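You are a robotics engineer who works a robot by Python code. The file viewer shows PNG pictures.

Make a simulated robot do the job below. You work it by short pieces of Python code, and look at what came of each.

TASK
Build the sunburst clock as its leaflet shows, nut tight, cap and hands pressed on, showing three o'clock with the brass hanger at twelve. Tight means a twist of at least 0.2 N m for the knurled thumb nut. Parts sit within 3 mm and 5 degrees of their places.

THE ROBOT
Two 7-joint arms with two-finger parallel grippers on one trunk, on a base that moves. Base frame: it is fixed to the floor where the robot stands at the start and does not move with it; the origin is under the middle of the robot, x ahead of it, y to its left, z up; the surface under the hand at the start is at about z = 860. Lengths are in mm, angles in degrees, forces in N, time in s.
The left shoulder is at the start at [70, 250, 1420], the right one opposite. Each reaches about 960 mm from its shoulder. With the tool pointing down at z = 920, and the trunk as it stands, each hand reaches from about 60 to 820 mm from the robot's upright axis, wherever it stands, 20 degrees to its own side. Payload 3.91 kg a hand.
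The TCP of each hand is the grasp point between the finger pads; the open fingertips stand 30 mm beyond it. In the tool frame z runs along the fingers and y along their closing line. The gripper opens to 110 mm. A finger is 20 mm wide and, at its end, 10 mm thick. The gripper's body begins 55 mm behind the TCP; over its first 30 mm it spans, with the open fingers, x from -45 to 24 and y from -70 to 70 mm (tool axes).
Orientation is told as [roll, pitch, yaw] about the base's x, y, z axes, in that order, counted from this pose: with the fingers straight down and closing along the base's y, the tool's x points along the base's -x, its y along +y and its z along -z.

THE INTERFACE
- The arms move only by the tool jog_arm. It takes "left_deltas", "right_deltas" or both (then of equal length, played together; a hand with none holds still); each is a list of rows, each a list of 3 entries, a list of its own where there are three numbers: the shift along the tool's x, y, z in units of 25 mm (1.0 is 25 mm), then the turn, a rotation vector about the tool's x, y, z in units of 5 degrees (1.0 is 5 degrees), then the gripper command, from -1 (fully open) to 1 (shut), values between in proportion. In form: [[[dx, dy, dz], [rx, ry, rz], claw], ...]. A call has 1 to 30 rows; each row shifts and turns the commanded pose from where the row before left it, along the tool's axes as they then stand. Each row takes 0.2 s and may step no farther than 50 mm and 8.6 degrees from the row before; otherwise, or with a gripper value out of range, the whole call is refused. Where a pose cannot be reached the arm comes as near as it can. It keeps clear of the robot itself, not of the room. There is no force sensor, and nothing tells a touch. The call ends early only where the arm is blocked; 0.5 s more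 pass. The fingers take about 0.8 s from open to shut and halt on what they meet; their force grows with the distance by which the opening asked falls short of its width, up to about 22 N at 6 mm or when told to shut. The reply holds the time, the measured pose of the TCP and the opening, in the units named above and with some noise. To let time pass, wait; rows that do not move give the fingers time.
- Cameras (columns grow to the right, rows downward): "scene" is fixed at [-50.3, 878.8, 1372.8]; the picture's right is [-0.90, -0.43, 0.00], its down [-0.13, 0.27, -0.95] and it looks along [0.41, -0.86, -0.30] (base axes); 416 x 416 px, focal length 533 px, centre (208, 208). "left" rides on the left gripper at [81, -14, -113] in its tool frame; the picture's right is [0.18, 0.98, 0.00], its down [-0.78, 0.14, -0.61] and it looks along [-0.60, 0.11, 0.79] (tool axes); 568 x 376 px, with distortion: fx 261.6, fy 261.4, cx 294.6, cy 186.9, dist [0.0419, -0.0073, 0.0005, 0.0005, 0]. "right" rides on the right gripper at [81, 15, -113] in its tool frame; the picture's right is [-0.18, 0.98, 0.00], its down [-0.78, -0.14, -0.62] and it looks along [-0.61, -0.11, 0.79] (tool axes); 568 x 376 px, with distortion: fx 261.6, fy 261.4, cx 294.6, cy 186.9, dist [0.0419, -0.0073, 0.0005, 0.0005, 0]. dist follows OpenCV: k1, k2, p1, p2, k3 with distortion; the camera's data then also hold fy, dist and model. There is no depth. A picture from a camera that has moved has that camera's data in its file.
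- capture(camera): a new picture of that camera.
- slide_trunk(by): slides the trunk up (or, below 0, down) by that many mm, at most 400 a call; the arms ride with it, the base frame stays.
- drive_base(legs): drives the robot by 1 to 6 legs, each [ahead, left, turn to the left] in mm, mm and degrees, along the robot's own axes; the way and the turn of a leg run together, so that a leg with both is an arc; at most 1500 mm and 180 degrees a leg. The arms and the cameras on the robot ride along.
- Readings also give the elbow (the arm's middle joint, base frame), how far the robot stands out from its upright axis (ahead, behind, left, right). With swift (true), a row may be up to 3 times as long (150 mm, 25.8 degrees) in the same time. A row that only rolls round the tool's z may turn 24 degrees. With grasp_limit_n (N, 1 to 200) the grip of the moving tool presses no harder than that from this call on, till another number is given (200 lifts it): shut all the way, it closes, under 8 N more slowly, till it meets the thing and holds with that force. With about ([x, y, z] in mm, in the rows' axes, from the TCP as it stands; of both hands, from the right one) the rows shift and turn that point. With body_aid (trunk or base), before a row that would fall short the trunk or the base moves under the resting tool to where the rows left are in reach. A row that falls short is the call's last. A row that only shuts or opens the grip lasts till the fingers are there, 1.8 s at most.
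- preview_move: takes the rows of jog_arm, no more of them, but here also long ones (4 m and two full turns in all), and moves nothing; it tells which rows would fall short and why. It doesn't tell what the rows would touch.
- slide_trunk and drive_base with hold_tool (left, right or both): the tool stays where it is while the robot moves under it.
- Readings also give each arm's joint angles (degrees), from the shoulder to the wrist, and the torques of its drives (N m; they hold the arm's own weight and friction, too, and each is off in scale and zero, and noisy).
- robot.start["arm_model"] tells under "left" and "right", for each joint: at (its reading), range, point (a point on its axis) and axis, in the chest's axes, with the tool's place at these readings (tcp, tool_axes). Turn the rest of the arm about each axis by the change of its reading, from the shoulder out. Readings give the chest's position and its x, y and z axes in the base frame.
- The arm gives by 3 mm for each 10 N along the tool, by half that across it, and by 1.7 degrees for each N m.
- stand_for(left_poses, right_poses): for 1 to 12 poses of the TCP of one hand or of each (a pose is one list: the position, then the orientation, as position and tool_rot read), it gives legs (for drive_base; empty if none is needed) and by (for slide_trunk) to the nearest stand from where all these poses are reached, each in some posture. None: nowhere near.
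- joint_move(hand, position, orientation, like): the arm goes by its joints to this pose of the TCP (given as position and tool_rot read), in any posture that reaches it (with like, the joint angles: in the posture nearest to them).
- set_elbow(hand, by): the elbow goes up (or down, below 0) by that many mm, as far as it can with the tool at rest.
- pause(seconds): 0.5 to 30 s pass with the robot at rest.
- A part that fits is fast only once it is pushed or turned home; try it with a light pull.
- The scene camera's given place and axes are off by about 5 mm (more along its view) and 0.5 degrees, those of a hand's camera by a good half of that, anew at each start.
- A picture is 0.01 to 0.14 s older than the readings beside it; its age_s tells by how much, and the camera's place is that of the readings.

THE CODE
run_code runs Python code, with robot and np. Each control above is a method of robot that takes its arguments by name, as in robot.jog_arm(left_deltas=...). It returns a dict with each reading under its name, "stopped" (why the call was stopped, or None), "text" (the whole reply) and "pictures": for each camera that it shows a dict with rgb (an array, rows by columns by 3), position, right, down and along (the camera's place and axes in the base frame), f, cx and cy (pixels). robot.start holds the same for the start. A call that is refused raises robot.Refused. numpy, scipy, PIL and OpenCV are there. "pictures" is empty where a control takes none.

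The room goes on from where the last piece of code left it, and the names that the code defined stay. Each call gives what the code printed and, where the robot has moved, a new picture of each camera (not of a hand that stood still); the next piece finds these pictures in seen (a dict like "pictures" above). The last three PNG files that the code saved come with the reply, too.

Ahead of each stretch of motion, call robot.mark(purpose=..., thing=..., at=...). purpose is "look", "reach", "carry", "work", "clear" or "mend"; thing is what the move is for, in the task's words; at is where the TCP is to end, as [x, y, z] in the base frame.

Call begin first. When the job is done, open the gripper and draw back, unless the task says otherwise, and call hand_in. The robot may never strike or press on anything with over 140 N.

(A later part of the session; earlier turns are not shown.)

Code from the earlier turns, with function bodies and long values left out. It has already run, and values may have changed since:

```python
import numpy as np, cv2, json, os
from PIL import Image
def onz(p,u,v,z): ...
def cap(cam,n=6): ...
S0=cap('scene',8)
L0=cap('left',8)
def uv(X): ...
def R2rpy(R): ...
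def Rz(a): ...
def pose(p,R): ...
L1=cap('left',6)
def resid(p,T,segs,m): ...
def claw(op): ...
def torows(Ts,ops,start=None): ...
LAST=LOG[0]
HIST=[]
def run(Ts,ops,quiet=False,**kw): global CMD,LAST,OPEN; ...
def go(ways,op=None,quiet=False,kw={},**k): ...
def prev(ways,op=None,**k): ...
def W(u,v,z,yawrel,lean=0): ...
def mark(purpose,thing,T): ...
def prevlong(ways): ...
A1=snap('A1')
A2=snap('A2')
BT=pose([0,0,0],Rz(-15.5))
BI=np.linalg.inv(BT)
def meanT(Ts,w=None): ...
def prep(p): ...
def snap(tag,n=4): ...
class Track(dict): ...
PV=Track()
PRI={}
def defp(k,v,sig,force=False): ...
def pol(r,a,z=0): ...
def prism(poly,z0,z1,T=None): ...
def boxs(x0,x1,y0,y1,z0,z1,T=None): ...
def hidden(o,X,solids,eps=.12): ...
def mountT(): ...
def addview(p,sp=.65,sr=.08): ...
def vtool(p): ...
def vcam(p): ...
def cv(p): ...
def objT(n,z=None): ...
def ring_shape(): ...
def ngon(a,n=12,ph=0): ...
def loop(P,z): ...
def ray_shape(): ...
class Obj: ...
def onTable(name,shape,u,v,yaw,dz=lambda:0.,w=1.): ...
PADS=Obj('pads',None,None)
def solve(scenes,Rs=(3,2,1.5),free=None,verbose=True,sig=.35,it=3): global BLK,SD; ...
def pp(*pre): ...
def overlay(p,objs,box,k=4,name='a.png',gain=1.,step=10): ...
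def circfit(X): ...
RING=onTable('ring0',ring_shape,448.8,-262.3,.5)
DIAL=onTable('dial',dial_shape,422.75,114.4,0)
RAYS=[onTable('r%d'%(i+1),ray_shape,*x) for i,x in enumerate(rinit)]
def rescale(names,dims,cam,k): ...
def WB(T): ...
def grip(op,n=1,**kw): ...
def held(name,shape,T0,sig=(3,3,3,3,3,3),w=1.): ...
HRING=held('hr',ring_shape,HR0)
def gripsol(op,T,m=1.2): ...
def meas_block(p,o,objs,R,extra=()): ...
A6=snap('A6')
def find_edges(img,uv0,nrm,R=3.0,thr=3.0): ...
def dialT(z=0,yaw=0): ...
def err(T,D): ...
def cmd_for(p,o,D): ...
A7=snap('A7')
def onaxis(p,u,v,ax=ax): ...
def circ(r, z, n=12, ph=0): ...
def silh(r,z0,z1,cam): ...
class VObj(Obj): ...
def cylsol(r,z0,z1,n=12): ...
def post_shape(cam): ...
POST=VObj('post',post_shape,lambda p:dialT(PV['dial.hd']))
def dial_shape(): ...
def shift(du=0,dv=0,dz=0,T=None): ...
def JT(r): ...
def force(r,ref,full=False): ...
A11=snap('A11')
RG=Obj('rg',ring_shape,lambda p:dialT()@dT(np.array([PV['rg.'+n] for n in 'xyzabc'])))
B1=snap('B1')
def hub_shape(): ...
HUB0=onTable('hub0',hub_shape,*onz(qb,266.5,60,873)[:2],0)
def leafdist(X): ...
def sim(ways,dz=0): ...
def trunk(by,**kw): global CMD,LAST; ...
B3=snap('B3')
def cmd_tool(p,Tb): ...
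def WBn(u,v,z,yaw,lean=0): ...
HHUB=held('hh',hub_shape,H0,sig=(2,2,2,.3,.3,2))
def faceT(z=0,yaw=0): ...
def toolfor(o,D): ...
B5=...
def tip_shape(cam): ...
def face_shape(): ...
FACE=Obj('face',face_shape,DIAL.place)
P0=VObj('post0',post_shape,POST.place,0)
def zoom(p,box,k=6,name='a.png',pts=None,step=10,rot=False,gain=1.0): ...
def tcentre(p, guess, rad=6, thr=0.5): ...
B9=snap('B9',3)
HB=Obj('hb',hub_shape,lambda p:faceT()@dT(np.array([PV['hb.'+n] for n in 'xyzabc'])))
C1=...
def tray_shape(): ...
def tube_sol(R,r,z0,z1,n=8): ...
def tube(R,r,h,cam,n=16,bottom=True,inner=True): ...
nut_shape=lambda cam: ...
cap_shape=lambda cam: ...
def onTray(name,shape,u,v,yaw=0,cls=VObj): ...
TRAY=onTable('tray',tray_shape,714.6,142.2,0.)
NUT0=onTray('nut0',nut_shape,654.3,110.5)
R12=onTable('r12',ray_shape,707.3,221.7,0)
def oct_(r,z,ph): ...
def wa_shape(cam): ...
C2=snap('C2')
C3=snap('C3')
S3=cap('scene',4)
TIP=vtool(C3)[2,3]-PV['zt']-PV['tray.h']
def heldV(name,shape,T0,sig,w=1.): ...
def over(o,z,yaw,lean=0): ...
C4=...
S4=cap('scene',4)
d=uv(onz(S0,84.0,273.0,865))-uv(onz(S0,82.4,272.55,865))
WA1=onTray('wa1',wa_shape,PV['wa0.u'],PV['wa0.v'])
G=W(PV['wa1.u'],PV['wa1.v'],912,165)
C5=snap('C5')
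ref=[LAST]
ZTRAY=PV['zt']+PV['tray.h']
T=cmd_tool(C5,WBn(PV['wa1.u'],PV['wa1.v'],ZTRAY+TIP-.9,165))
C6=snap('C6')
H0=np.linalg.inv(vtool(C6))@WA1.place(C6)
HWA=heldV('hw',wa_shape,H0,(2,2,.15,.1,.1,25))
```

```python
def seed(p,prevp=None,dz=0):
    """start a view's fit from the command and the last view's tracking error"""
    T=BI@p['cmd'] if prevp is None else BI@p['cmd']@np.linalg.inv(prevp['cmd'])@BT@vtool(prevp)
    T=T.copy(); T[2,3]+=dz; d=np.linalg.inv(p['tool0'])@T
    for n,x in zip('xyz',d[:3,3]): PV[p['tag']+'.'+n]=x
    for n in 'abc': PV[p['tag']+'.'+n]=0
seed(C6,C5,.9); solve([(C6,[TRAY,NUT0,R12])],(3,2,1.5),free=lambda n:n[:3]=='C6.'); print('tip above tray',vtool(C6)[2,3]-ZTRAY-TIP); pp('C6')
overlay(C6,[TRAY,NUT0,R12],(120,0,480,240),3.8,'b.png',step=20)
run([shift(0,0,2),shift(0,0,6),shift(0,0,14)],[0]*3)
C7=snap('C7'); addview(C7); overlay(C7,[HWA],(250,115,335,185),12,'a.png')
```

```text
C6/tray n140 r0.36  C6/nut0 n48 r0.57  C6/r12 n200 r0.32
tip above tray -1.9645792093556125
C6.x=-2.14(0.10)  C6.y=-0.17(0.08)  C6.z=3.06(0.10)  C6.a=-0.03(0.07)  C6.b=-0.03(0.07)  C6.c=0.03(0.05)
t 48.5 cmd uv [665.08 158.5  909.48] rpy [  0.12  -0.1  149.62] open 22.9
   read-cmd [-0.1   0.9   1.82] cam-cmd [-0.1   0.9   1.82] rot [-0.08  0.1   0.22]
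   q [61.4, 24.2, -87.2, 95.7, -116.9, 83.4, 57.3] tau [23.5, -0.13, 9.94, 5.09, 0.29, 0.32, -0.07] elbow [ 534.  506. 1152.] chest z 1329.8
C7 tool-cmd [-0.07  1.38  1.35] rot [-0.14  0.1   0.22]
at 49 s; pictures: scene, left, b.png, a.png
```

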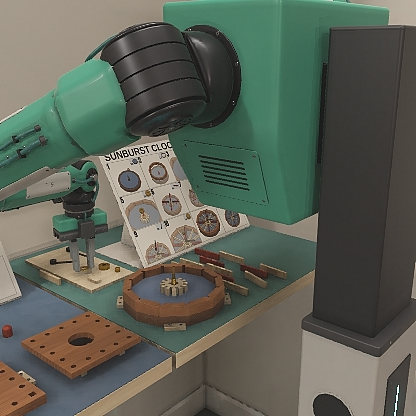

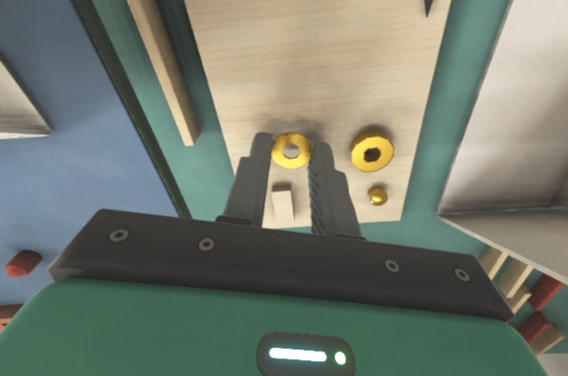

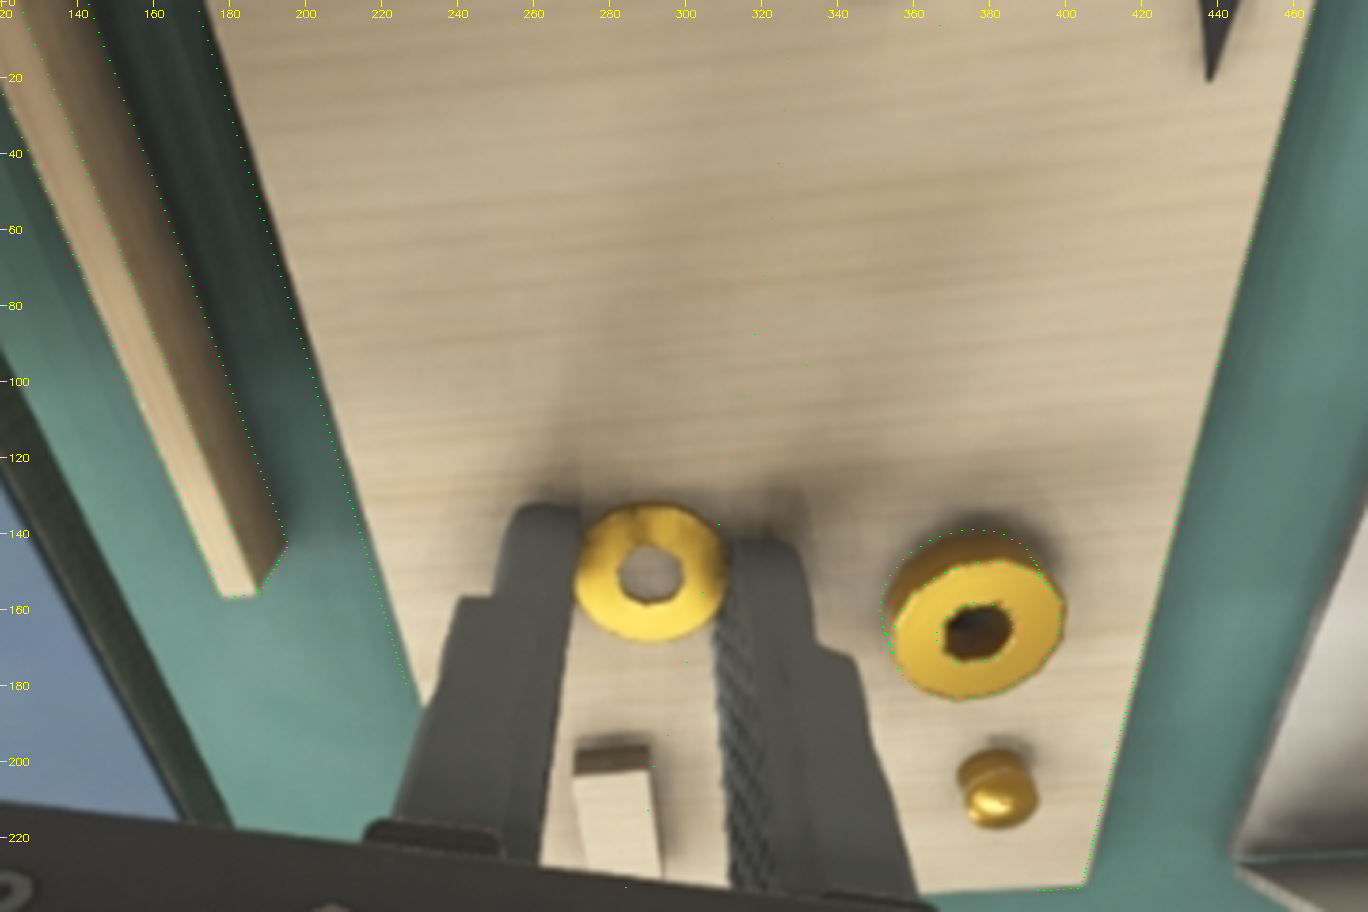

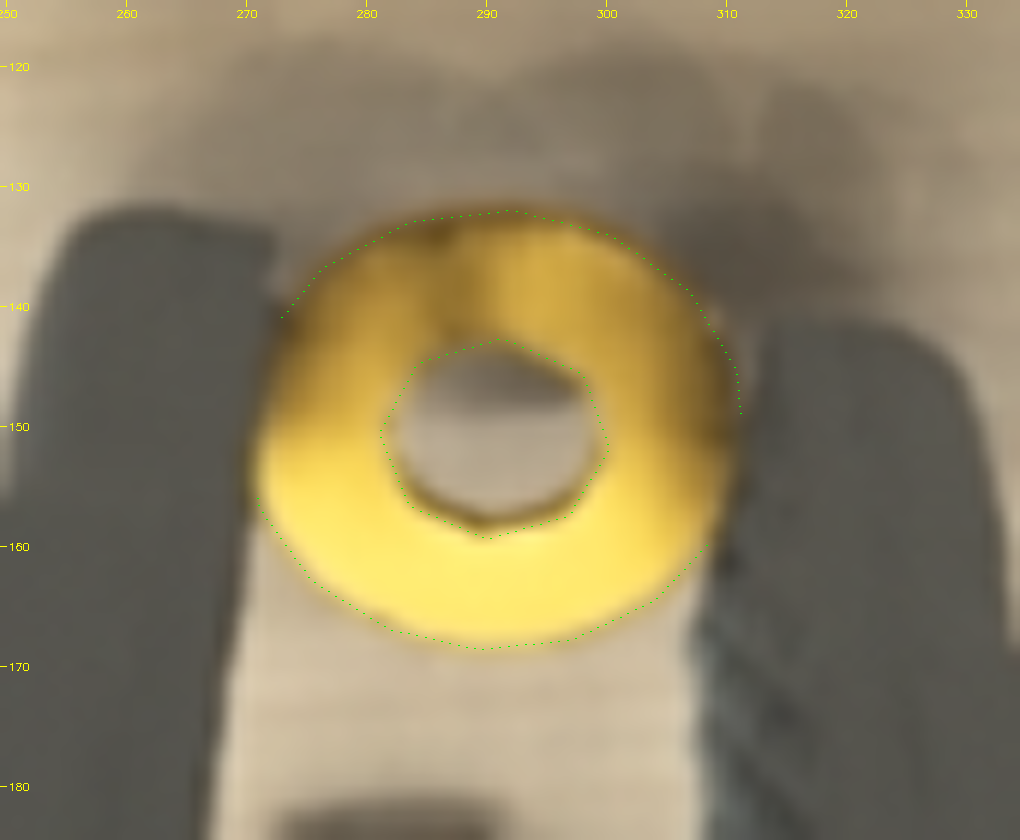

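```python
seed(C7,C5,0); solve([(C7,[TRAY,NUT0,R12])],(3,2,1.5),free=lambda n:n[:3]=='C7.'); print(vtool(C7)[:3,3],uv(C7['cmd'][:3,3]))
for p in (C2,C3,C5,C6,C7): print(p['tag'],vtool(p)[:3,3],'cmd',uv(p['cmd'][:3,3]),'read',uv(p['read'][:3,3]),'cam',uv(p['camtool'][:3,3]),R2rpy(vtool(p)[:3,:3]),R2rpy((BI@p['cmd'])[:3,:3]))
for sp in (PRI,):
    for n in 'xyz': sp['C6.'+n]=(0,5)
    for n in 'abc': sp['C6.'+n]=(0,.5)
seed(C6,C5,.9); solve([(C6,[TRAY,NUT0,R12])],(3,2,1.5),free=lambda n:n[:3]=='C6.'); print('tip above tray',vtool(C6)[2,3]-ZTRAY-TIP,vtool(C6)[:3,3],R2rpy(vtool(C6)[:3,:3])); pp('C6')
```

```text
C7/tray n176 r0.47  C7/nut0 n41 r0.39  C7/r12 n185 r0.29
[664.11 160.45 907.53] [665.08 158.5  909.48]
C2 [670.32 158.96 896.95] cmd [670.55 159.27 891.96] read [670.58 158.68 898.2 ] cam [669.05 158.71 897.27] [ -0.07   0.1  164.91] [  0.13   0.03 164.98]
C3 [670.77 158.66 896.98] cmd [670.55 159.27 895.66] read [670.98 158.37 898.2 ] cam [670.6  159.15 896.57] [ -0.05  -0.05 164.9 ] [  0.13   0.03 164.98]
C5 [665.35 158.86 912.6 ] cmd [665.53 158.31 912.  ] read [664.18 158.56 912.4 ] cam [665.22 159.14 912.86] [ -0.12   0.1  164.88] [  0.   0. 165.]
C6 [664.42 160.4  895.02] cmd [665.08 158.5  895.48] read [665.84 160.06 899.2 ] cam [667.03 159.32 896.97] [  0.2    0.13 164.83] [  0.12  -0.1  165.12]
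C7 [664.11 160.45 907.53] cmd [665.08 158.5  909.48] read [664.99 159.41 911.3 ] cam [665.03 160.35 910.37] [  0.31  -0.04 164.84] [  0.12  -0.1  165.12]
C6/tray n146 r0.73  C6/nut0 n49 r0.43  C6/r12 n200 r0.31
tip above tray -2.1574582723153313 [664.43 160.76 894.82] [  0.65  -0.12 165.08]
C6.x=-2.23(0.12)  C6.y=-0.52(0.14)  C6.z=3.25(0.12)  C6.a=-0.48(0.18)  C6.b=-0.28(0.17)  C6.c=-0.22(0.10)
at 49 s; pictures: none, as the robot has not moved
```

```python
TRAY2=onTable('tray2',tray_shape,PV['tray.u'],PV['tray.v'],PV['tray.yaw']); NUT1=onTray('nut1',nut_shape,PV['nut0.u'],PV['nut0.v'])
for n in 'xyz': PRI['C6.'+n]=(0,1.)
for n in 'abc': PRI['C6.'+n]=(0,.1)
seed(C6,C5,.9);seed(C7,C5,0)
solve([(C6,[TRAY2,NUT1,R12]),(C7,[TRAY2,NUT1,R12])],(4,3,2,1.5),free=lambda n:n[:3] in('C6.','C7.') or n[:5] in('tray2','nut1.')); pp('tray.','tray2','nut0','nut1')
print(vtool(C6)[:3,3],vtool(C7)[:3,3],'tip above tray',vtool(C6)[2,3]-ZTRAY-TIP)
S5=cap('scene',4); Image.fromarray(np.clip(128+4*(S5['rgb'].astype(int)-S0['rgb']),0,255).astype(np.uint8)[235:300,15:145]).resize((1300,650),Image.BICUBIC).save('a.png')
```

```text
C6/tray2 n111 r0.08  C6/nut1 n48 r0.43  C6/r12 n199 r0.19  C7/tray2 n198 r0.06  C7/nut1 n41 r0.37  C7/r12 n184 r0.15
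tray.L=261.70(0.00)  tray.W=124.68(0.00)  tray.h=5.53(0.00)  tray.u=714.44(0.00)  tray.v=141.88(0.00)  tray.yaw=-0.04(0.00)  nut0.u=655.06(0.00)  nut0.v=110.82(0.00)  nut0.yaw=-0.00(0.00)  tray2.u=714.26(0.29)  tray2.v=140.21(0.11)  tray2.yaw=0.40(0.11)  nut1.u=655.09(0.17)  nut1.v=108.85(0.14)  nut1.yaw=-0.00(0.00)
[665.5  159.21 896.92] [665.23 159.26 909.68] tip above tray -0.05956807710661138
at 49 s; pictures: a.png
```

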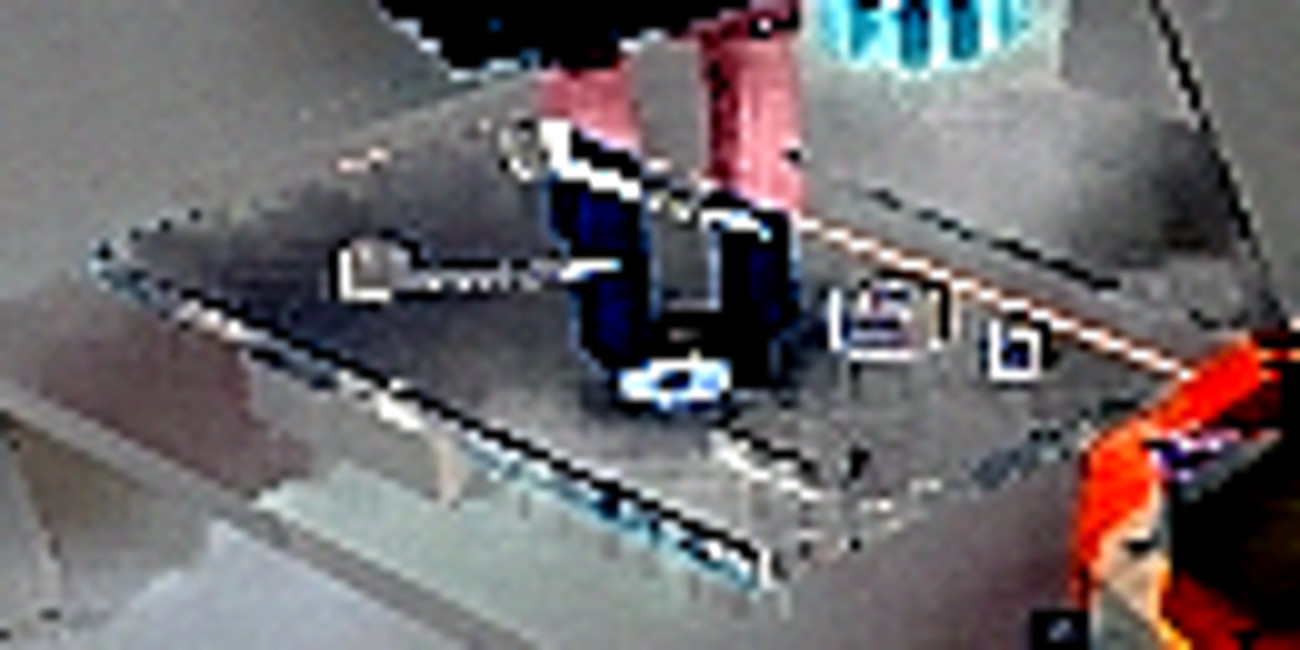

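```python
H0=np.linalg.inv(vtool(C6))@WA1.place(C6); H0[1,3]=0; H0[0,3]=-.4
HWA=heldV('hw',wa_shape,H0,(2,2,.15,.1,.1,25)); PV['hw.c']=13
solve([(C7,[HWA])],(3,2,1.5),free=lambda n:n[:3]=='hw.'); pp('hw.'); print(HWA.rel()[:3,3])
Tt=over(HWA,59,165)
mark('carry','washer',over(HWA,17,165))
go([W(655,158,935,165),W(560,140,985,165),shift(14,3,12,Tt),Tt],step=28)
C8=snap('C8'); addview(C8)
if LAST['left_opening']>21:
    solve([(C8,[HWA,HB,RG,FACE,P0])],(4,3,2,1.5),free=lambda n:n[:3] in('C8.','hw.')); pp('C8','hw.')
    print(err(HWA.place(C8),faceT()))
overlay(C8,[HWA,HB,POST],(245,65,345,185),10,'a.png',step=20);
```

```text
C7/hw n23 r0.24
hw.x=0.13(0.12)  hw.y=0.07(0.09)  hw.z=-0.01(0.15)  hw.a=-0.00(0.10)  hw.b=-0.01(0.10)  hw.c=13.65(5.23)
[-0.3  -0.1  33.56]
t 51.5 cmd uv [422.66 113.72 976.95] rpy [  0.    0.  149.5] open 22.9
   read-cmd [-0.4   0.79  1.05] cam-cmd [-0.4   0.79  1.05] rot [ 0.1 -0.2  0. ]
   q [56.6, 18.3, -93.0, 130.0, -123.2, 99.8, 94.6] tau [16.37, -0.74, 7.59, 5.89, 0.33, 0.18, -0.18] elbow [ 527.  467. 1116.] chest z 1329.5
C8 tool-cmd [0.45 1.39 0.89] rot [ 0.15 -0.18 -0.01]
C8/hw n22 r0.78  C8/hb n167 r0.12  C8/rg n461 r0.18  C8/face n156 r0.56
hw.x=0.80(0.12)  hw.y=-0.19(0.11)  hw.z=0.03(0.15)  hw.a=0.00(0.10)  hw.b=0.01(0.10)  hw.c=11.65(6.59)  C8.x=-0.09(0.07)  C8.y=1.00(0.08)  C8.z=-0.07(0.06)  C8.a=-0.06(0.04)  C8.b=-0.07(0.05)  C8.c=0.06(0.02)
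[ 0.65  0.27 59.98  0.37  0.32 11.56]
at 51 s; pictures: scene, left, a.png
```

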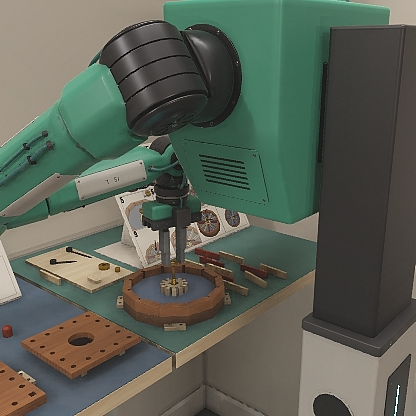

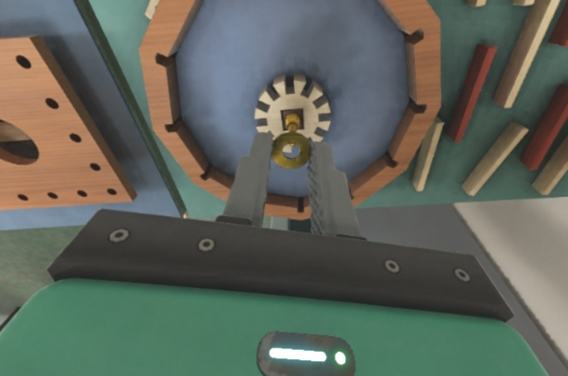

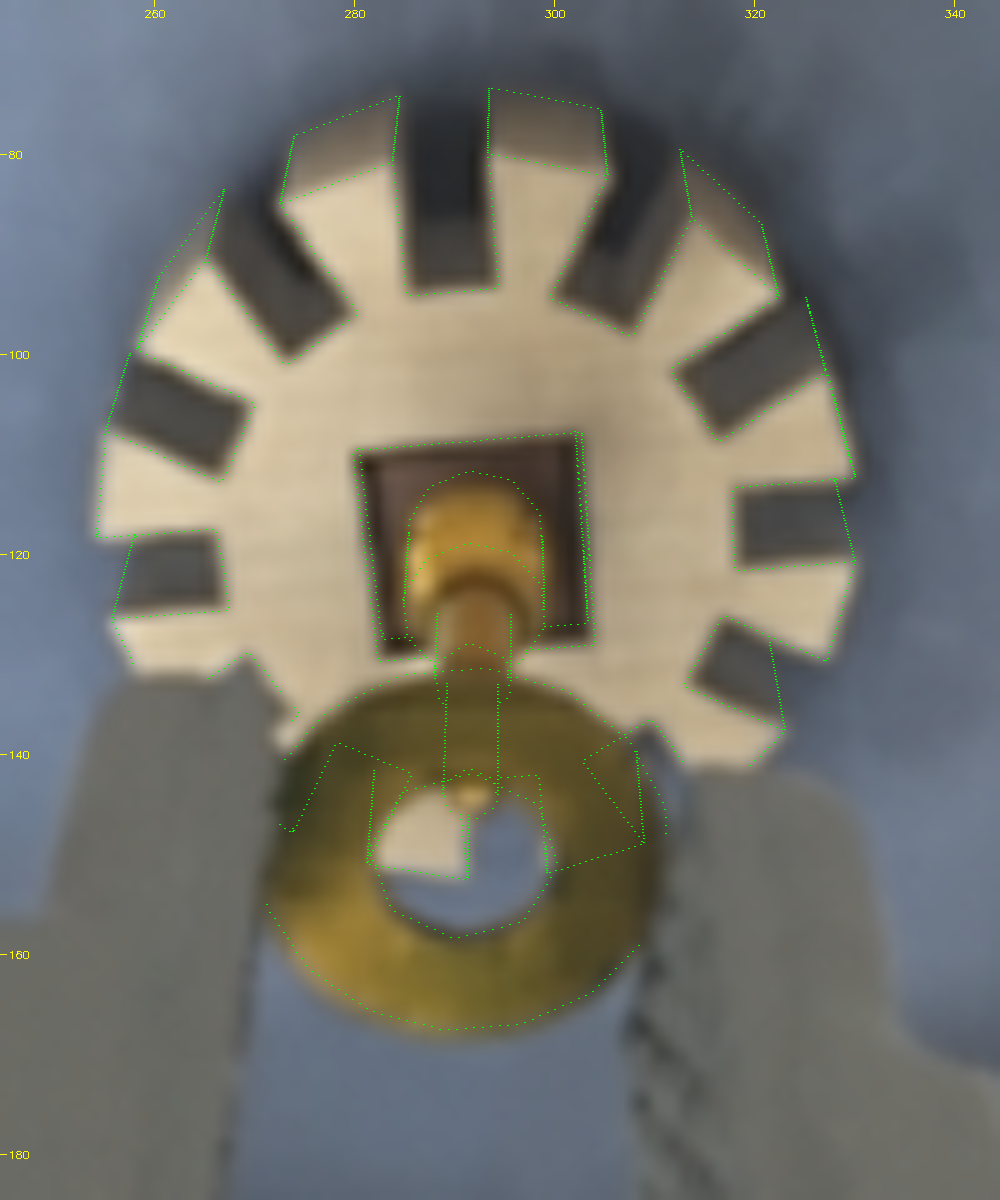

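```python
def oct_sol(R,r,ph,h):
    o=ngon(r,8,ph); return [([o[k],o[(k+1)%8],pol(R,ph+45*(k+1)),pol(R,ph+45*k+30),pol(R,ph+45*k+15),pol(R,ph+45*k)],0,h) for k in range(8)]
def wa_shape(cam):
    R,r,h=PV['wa.R'],PV['wa.r'],PV['wa.h']; ph=22.5
    return np.array(circ(R,h,16)+circ(R,0,16)+oct_(r,h,ph)+oct_(r,0,ph)),oct_sol(R,r,ph,h)
HWA.shape=wa_shape; PV['wa.h']=2.; PRI['wa.h']=(2,.2); PV['hw.x']=.13; PV['hw.y']=.07
PV['dial.hb']+=.75; PV['rg.z']=0; PV['hb.z']=0; PRI['rg.z']=(0,.1); PRI['hb.z']=(0,.1)
for k in('h','h1','h2','h3'): PV['post.'+k]-=.75
SC=[(A1,[DIAL,RING,PADS]+RAYS[:11]),(A2,[RING,PADS]+RAYS[:11]),(A6,[HRING,DIAL,POST]),(A7,[HRING,DIAL,POST]),(A11,[RG,FACE,POST]),(B3,[HUB0,PADS]),(B9,[HB,RG,FACE,P0]),(L0,[TRAY,R12,DIAL,PADS]),(L1,[TRAY,R12,PADS]),(B1,[TRAY,HUB0,RG,FACE]),(B5,[HHUB,RG,FACE,P0,RAYS[7],RAYS[6]]),(C1,[TRAY,NUT0,R12,PADS]),(C2,[TRAY,NUT0,R12,PADS]),(C8,[HWA,HB,RG,FACE,POST]+RAYS[:11])]
solve(SC,(2,1.5,1.5),verbose=False); pp('m','zt','tray.','wa.','pad','dial','ring.','rg.','hb.','hub.','ray.','post','hw.'); pp('r1','r2','r3','r4','r5','r6','r7','r8','r9')
print('  '.join('%s/%s n%d r%.2f'%(p['tag'],o.name,len(m['idx']),1.48*np.median(abs(resid(p,vcam(p),o.segs(p),m)))) for p,o,m,_ in BLK if p['tag'] in('C8','B9','B5','A11')))
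print(err(HWA.place(C8),faceT()))
overlay(C8,[HWA,HB,POST],(265,105,320,175),16,'a.png',step=20); overlay(C8,[RG,FACE]+RAYS[:11],(130,0,568,240),3.3,'b.png',step=20);
```

```text
mx=0.14(0.10)  my=0.49(0.38)  mz=-1.29(0.50)  ma=0.13(0.04)  mb=-0.07(0.04)  mc=-0.02(0.03)  zt=858.31(0.69)  ring.ao=102.39(0.11)  ring.ai=87.24(0.10)  ring.h=20.52(0.09)  ring.sw=6.75(0.03)  ring.rs=96.02(0.11)  ray.L=75.02(0.12)  ray.t=5.56(0.05)  ray.h=15.24(0.12)  dial.ab=101.87(0.13)  dial.ad=86.19(0.10)  dial.hb=21.80(0.23)  dial.hd=4.74(0.14)  padw=9.71(0.05)  dial.u=422.49(0.23)  dial.v=114.17(0.27)  dial.yaw=0.08(0.10)  post.s=16.03(0.07)  post.h=13.85(0.19)  post.r1=5.02(0.03)  post.h1=26.99(0.20)  post.r2=2.59(0.04)  post.h2=37.80(0.20)  post.r3=1.74(0.03)  post.h3=53.54(0.16)  rg.x=0.19(0.05)  rg.y=0.07(0.04)  rg.c=-0.08(0.09)  rg.z=0.05(0.09)  rg.a=0.04(0.05)  rg.b=-0.01(0.05)  hub.a=27.84(0.05)  hub.h=15.96(0.21)  hub.sw=6.46(0.03)  hub.rs=18.99(0.04)  hub.q=16.62(0.06)  hb.x=-0.18(0.08)  hb.y=-0.09(0.06)  hb.z=0.09(0.10)  hb.a=-0.04(0.15)  hb.b=0.09(0.16)  hb.c=0.04(0.11)  tray.L=260.06(0.45)  tray.W=123.59(0.27)  tray.h=7.05(0.40)  wa.R=12.85(0.10)  wa.r=5.35(0.08)  wa.h=1.81(0.16)  tray.u=715.25(0.28)  tray.v=141.68(0.29)  tray.yaw=-0.05(0.09)  wa.ph=-0.03(0.00)  padtip=30.01(0.61)  padgap=0.78(0.12)  hw.x=-0.48(0.36)  hw.y=-0.12(0.09)  hw.z=0.00(0.15)  hw.a=-0.00(0.10)  hw.b=0.01(0.10)  hw.c=-1.19(4.33)
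r1.u=515.14(0.26)  r1.v=-12.67(0.34)  r1.yaw=0.22(0.41)  r2.u=512.40(0.26)  r2.v=-41.92(0.36)  r2.yaw=1.65(0.40)  r3.u=530.67(0.35)  r3.v=-116.78(0.41)  r3.yaw=4.65(0.32)  r4.u=485.19(0.28)  r4.v=-81.45(0.37)  r4.yaw=-0.03(0.32)  r5.u=469.20(0.37)  r5.v=-137.62(0.41)  r5.yaw=-0.01(0.28)  r6.u=443.06(0.29)  r6.v=-59.00(0.34)  r6.yaw=0.13(0.24)  r7.u=414.46(0.27)  r7.v=-29.84(0.32)  r7.yaw=-1.13(0.19)  r8.u=359.44(0.29)  r8.v=-8.94(0.32)  r8.yaw=-0.88(0.16)  r9.u=378.49(0.34)  r9.v=-107.29(0.39)  r9.yaw=0.66(0.25)  r10.u=348.11(0.32)  r10.v=-71.78(0.36)  r10.yaw=-16.16(0.21)  r11.u=344.93(0.36)  r11.v=-136.10(0.44)  r11.yaw=-4.07(0.40)  r12.u=708.71(0.32)  r12.v=221.15(0.32)  r12.yaw=0.22(0.14)
A11/rg n294 r0.43  A11/face n77 r0.89  A11/post n119 r0.28  B9/hb n241 r0.12  B9/rg n506 r0.15  B9/face n190 r0.18  B5/hh n248 r0.12  B5/rg n498 r0.15  B5/face n163 r0.21  B5/r8 n102 r0.22  B5/r7 n40 r0.26  C8/hw n39 r0.37  C8/hb n157 r0.12  C8/rg n460 r0.17  C8/face n157 r0.43  C8/post n36 r0.78  C8/r1 n5 r0.42  C8/r2 n5 r0.21  C8/r4 n23 r0.17  C8/r6 n138 r0.26  C8/r7 n121 r0.20  C8/r8 n80 r0.19  C8/r9 n88 r0.35  C8/r10 n109 r0.15  C8/r11 n53 r0.13
[-0.55  0.35 59.33  0.33  0.34 -1.21]
at 51 s; pictures: a.png, b.png
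```

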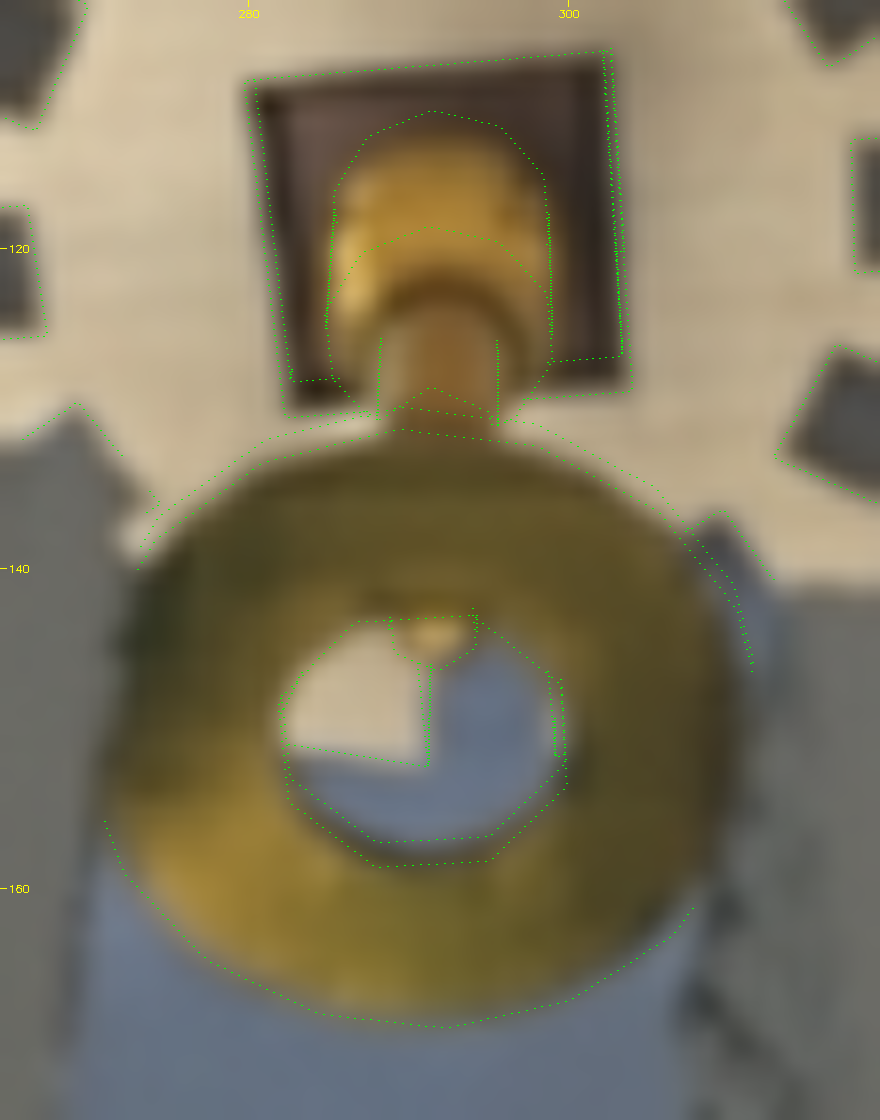

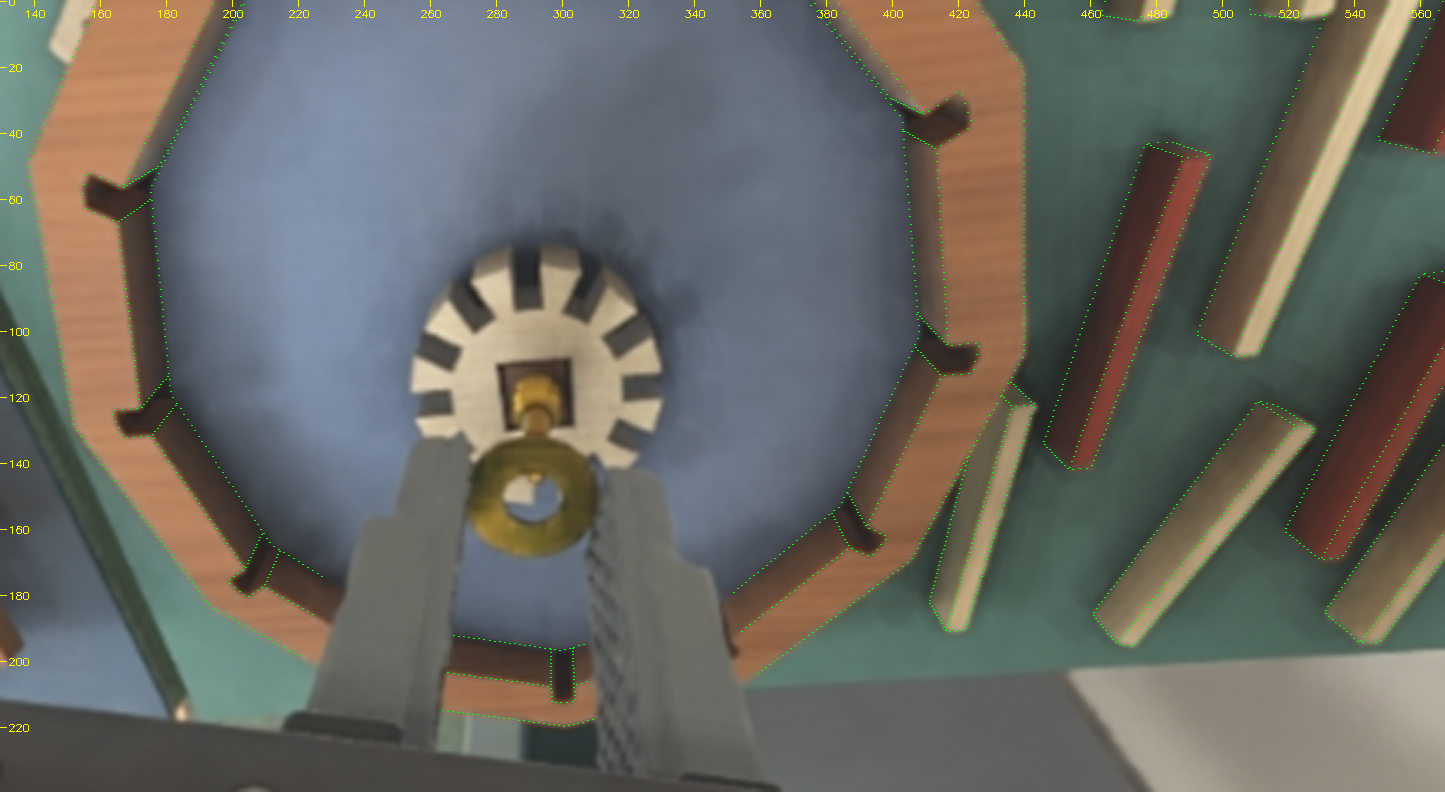

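```python
TIP=vtool(C2)[2,3]-PV['zt']-PV['tray.h']; print('TIP',TIP)
solve([(C4,[HB,RG,FACE,P0])],(2,1.5),free=lambda n:n[:3]=='C4.',verbose=False); print('tip from shaft',vtool(C4)[2,3]-faceT(PV['post.h3'])[2,3])
PV['wa.R']=12.0; PV['wa.r']=5.25; PV['wa.h']=1.9
H0=HWA.rel(); H0[:3,3]=[.9,-.1,31]
HWA=heldV('hw',wa_shape,H0,(2,2,2,.1,.1,25))
for views in ([C7],[C8],[C7,C8]):
    solve([(p,[HWA]) for p in views],(2,1.5,1.2),free=lambda n:n[:3]=='hw.' or n=='wa.r'); print(HWA.rel()[:3,3],PV['wa.r'],SD['hw.z'])
overlay(C8,[HWA],(265,125,320,175),16,'a.png',step=20); overlay(C7,[HWA],(265,125,320,175),16,'b.png',step=20);
```

```text
TIP 31.67130542670573
tip from shaft 31.65570275236246
C7/hw n35 r0.39
[ 0.62 -0.22 30.74] 5.30462764428028 0.7451548895877206
C8/hw n31 r0.27
[ 1.98 -0.25 28.22] 5.213663454467558 0.7012373965870662
C7/hw n34 r0.40  C8/hw n31 r0.38
[ 1.66 -0.26 28.81] 5.225514702267728 0.5283180378615024
at 51 s; pictures: a.png, b.png
```

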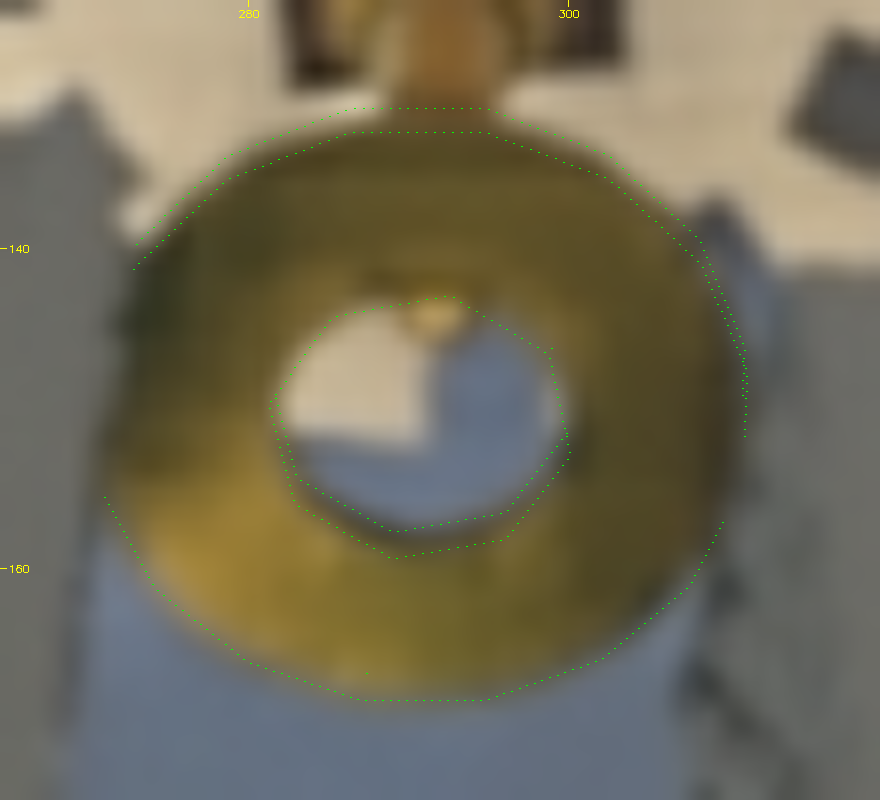

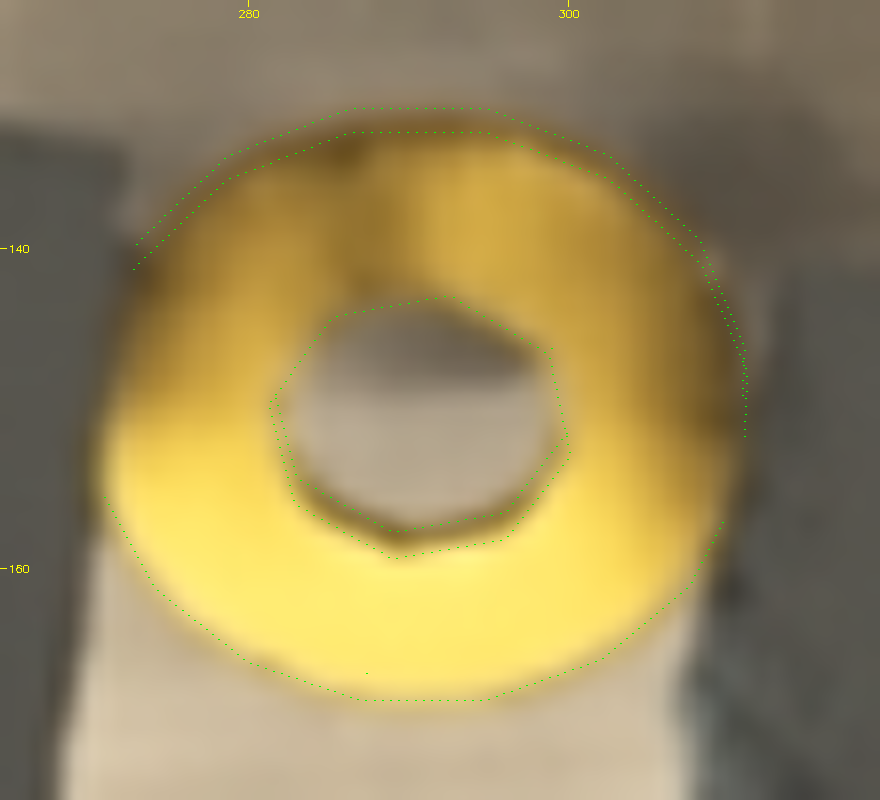

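```python
H0=HWA.rel(); H0[:3,3]=[.15,-.2,31.5]; HWA=heldV('hw',wa_shape,H0,(2,2,.1,.1,.1,25))
print(err(HWA.place(C8),faceT()))
def cmd_center(p,o,z,yaw=None,du=0,dv=0,level=True):
    """command that centres held part o over the shaft at height z, level, keeping (or setting) its yaw"""
    Tn=o.place(p); y=np.degrees(np.arctan2(Tn[1,0],Tn[0,0])) if yaw is None else yaw+PV['dial.yaw']
    D=pose(faceT(z)[:3,3]+[du,dv,0],Rz(y) if level else Tn[:3,:3]); return cmd_for(p,o,D)
T=cmd_center(C8,HWA,28.7)
run([shift(0,0,24,T),shift(0,0,14,T),shift(0,0,5,T),shift(0,0,1,T),T],[0]*5)
C9=snap('C9'); addview(C9); seed(C9,C8)
solve([(C9,[HB,RG,FACE,P0,Obj('x',lambda:wa_shape(None),HWA.place,0)])],(3,2,1.5),free=lambda n:n[:3]=='C9.'); pp('C9')
print(err(HWA.place(C9),faceT()))
overlay(C9,[HWA,HB,POST],(255,115,330,190),13,'a.png',step=20);
```

```text
[ 0.52  0.51 61.38  0.35  0.31  6.64]
t 52.6 cmd uv [422.08 113.29 944.27] rpy [  0.24   0.4  149.5 ] open 22.9
   read-cmd [-0.89 -0.53  2.23] cam-cmd [-0.89 -0.53  2.23] rot [ 0.04 -0.3  -0.1 ]
   q [54.4, 19.1, -95.9, 127.4, -127.7, 96.6, 92.8] tau [16.02, -0.82, 7.16, 6.91, 0.26, 0.19, -0.14] elbow [ 516.  474. 1106.] chest z 1329.5
C9 tool-cmd [-0.27 -0.36  0.99] rot [ 0.04 -0.31  0.02]
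C9/hb n155 r0.16  C9/rg n505 r0.20  C9/face n185 r0.33
C9.x=1.01(0.05)  C9.y=-0.76(0.05)  C9.z=0.25(0.04)  C9.a=0.03(0.04)  C9.b=-0.02(0.04)  C9.c=0.03(0.02)
[ 0.71 -0.7  28.66  0.01  0.08  6.62]
at 53 s; pictures: scene, left, a.png
```

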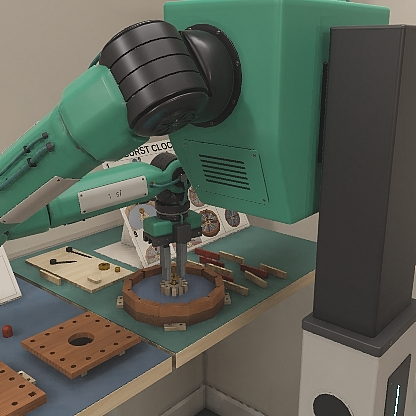

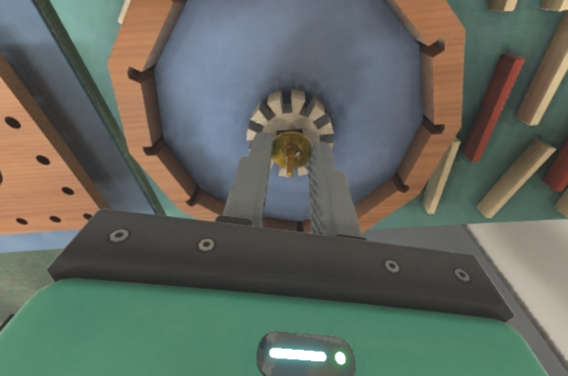

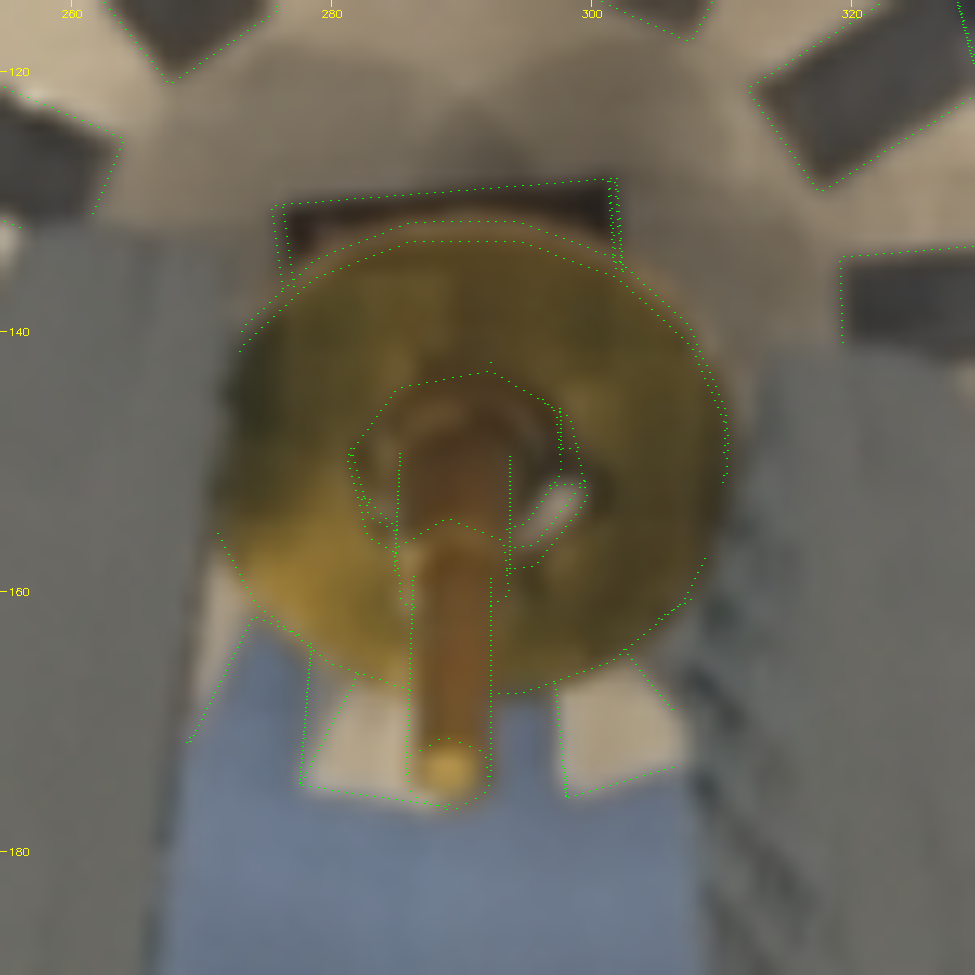

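```python
def dialfit(p,prevp=None,extra=(),Rs=(3,2,1.5),verbose=False,freeh=None):
    addview(p)
    if prevp is not None: seed(p,prevp)
    t=p['tag']+'.'
    solve([(p,[HB,RG,FACE,P0]+list(extra))],Rs,free=lambda n:n.startswith(t) or (freeh is not None and n.startswith(freeh)),verbose=verbose)
def ghost(o): g=VObj('ghost',o.shape,o.place,0) if isinstance(o,VObj) else Obj('ghost',o.shape,o.place,0); return g
run([shift(-.65,.65,-.6)],[0])
C10=snap('C10'); dialfit(C10,C9,[ghost(HWA)])
print(err(HWA.place(C10),faceT()))
zoom(C10,(255,115,330,190),13,'a.png',step=20,gain=1.6);
```

```text
t 53.0 cmd uv [421.43 113.94 943.67] rpy [  0.24   0.4  149.5 ] open 22.9
   read-cmd [ 0.92 -1.28  0.03] cam-cmd [ 0.92 -1.28  0.03] rot [ 0.04 -0.3  -0.1 ]
   q [54.3, 19.2, -95.9, 127.5, -127.8, 96.5, 92.8] tau [15.75, -0.82, 6.99, 7.03, 0.22, 0.2, -0.18] elbow [ 514.  474. 1107.] chest z 1329.4
C10 tool-cmd [ 0.53 -0.77 -0.23] rot [ 0.04 -0.26 -0.02]
[ 0.38 -0.01 27.95  0.01  0.07  6.63]
at 53 s; pictures: scene, a.png
```

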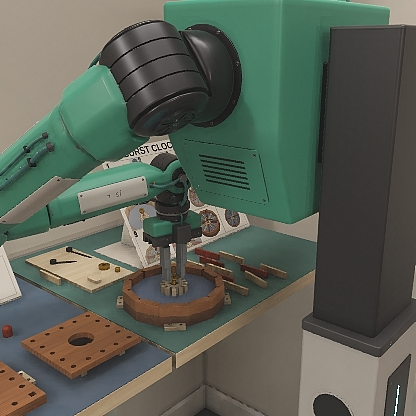

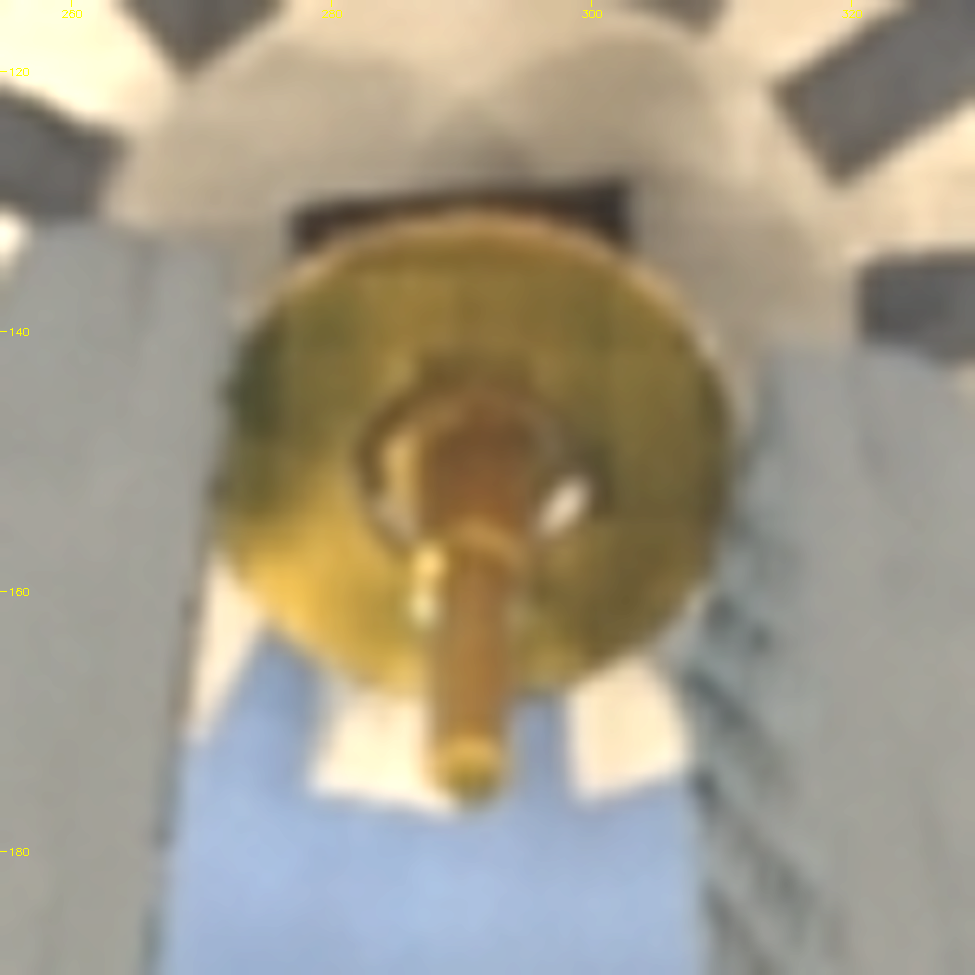

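```python
ref=[LAST]
run([shift(-.35,0,-.6),shift(-.35,0,-2.2),shift(-.35,0,-4.5)],[0]*3); print(force(LAST,ref)[0])
C11=snap('C11'); dialfit(C11,C10,[ghost(HWA)])
print(err(HWA.place(C11),faceT()))
overlay(C11,[HWA,POST],(255,115,330,190),13,'a.png',step=20,gain=1.6);
```

```text
t 53.9 cmd uv [421.08 113.94 939.17] rpy [  0.24   0.4  149.5 ] open 22.9
   read-cmd [0.39 0.04 0.43] cam-cmd [0.39 0.04 0.43] rot [ 0.04 -0.3  -0.1 ]
   q [53.9, 19.2, -96.4, 127.1, -128.5, 96.1, 92.6] tau [16.23, -1.79, 7.04, 6.92, 0.21, 0.29, -0.09] elbow [ 512.  473. 1104.] chest z 1329.5
[-0.09 -0.09 -0.81]
C11 tool-cmd [0.09 0.06 0.32] rot [ 0.03 -0.29 -0.06]
[-0.5   0.1  22.79  0.01  0.13  6.64]
at 54 s; pictures: scene, left, a.png
```

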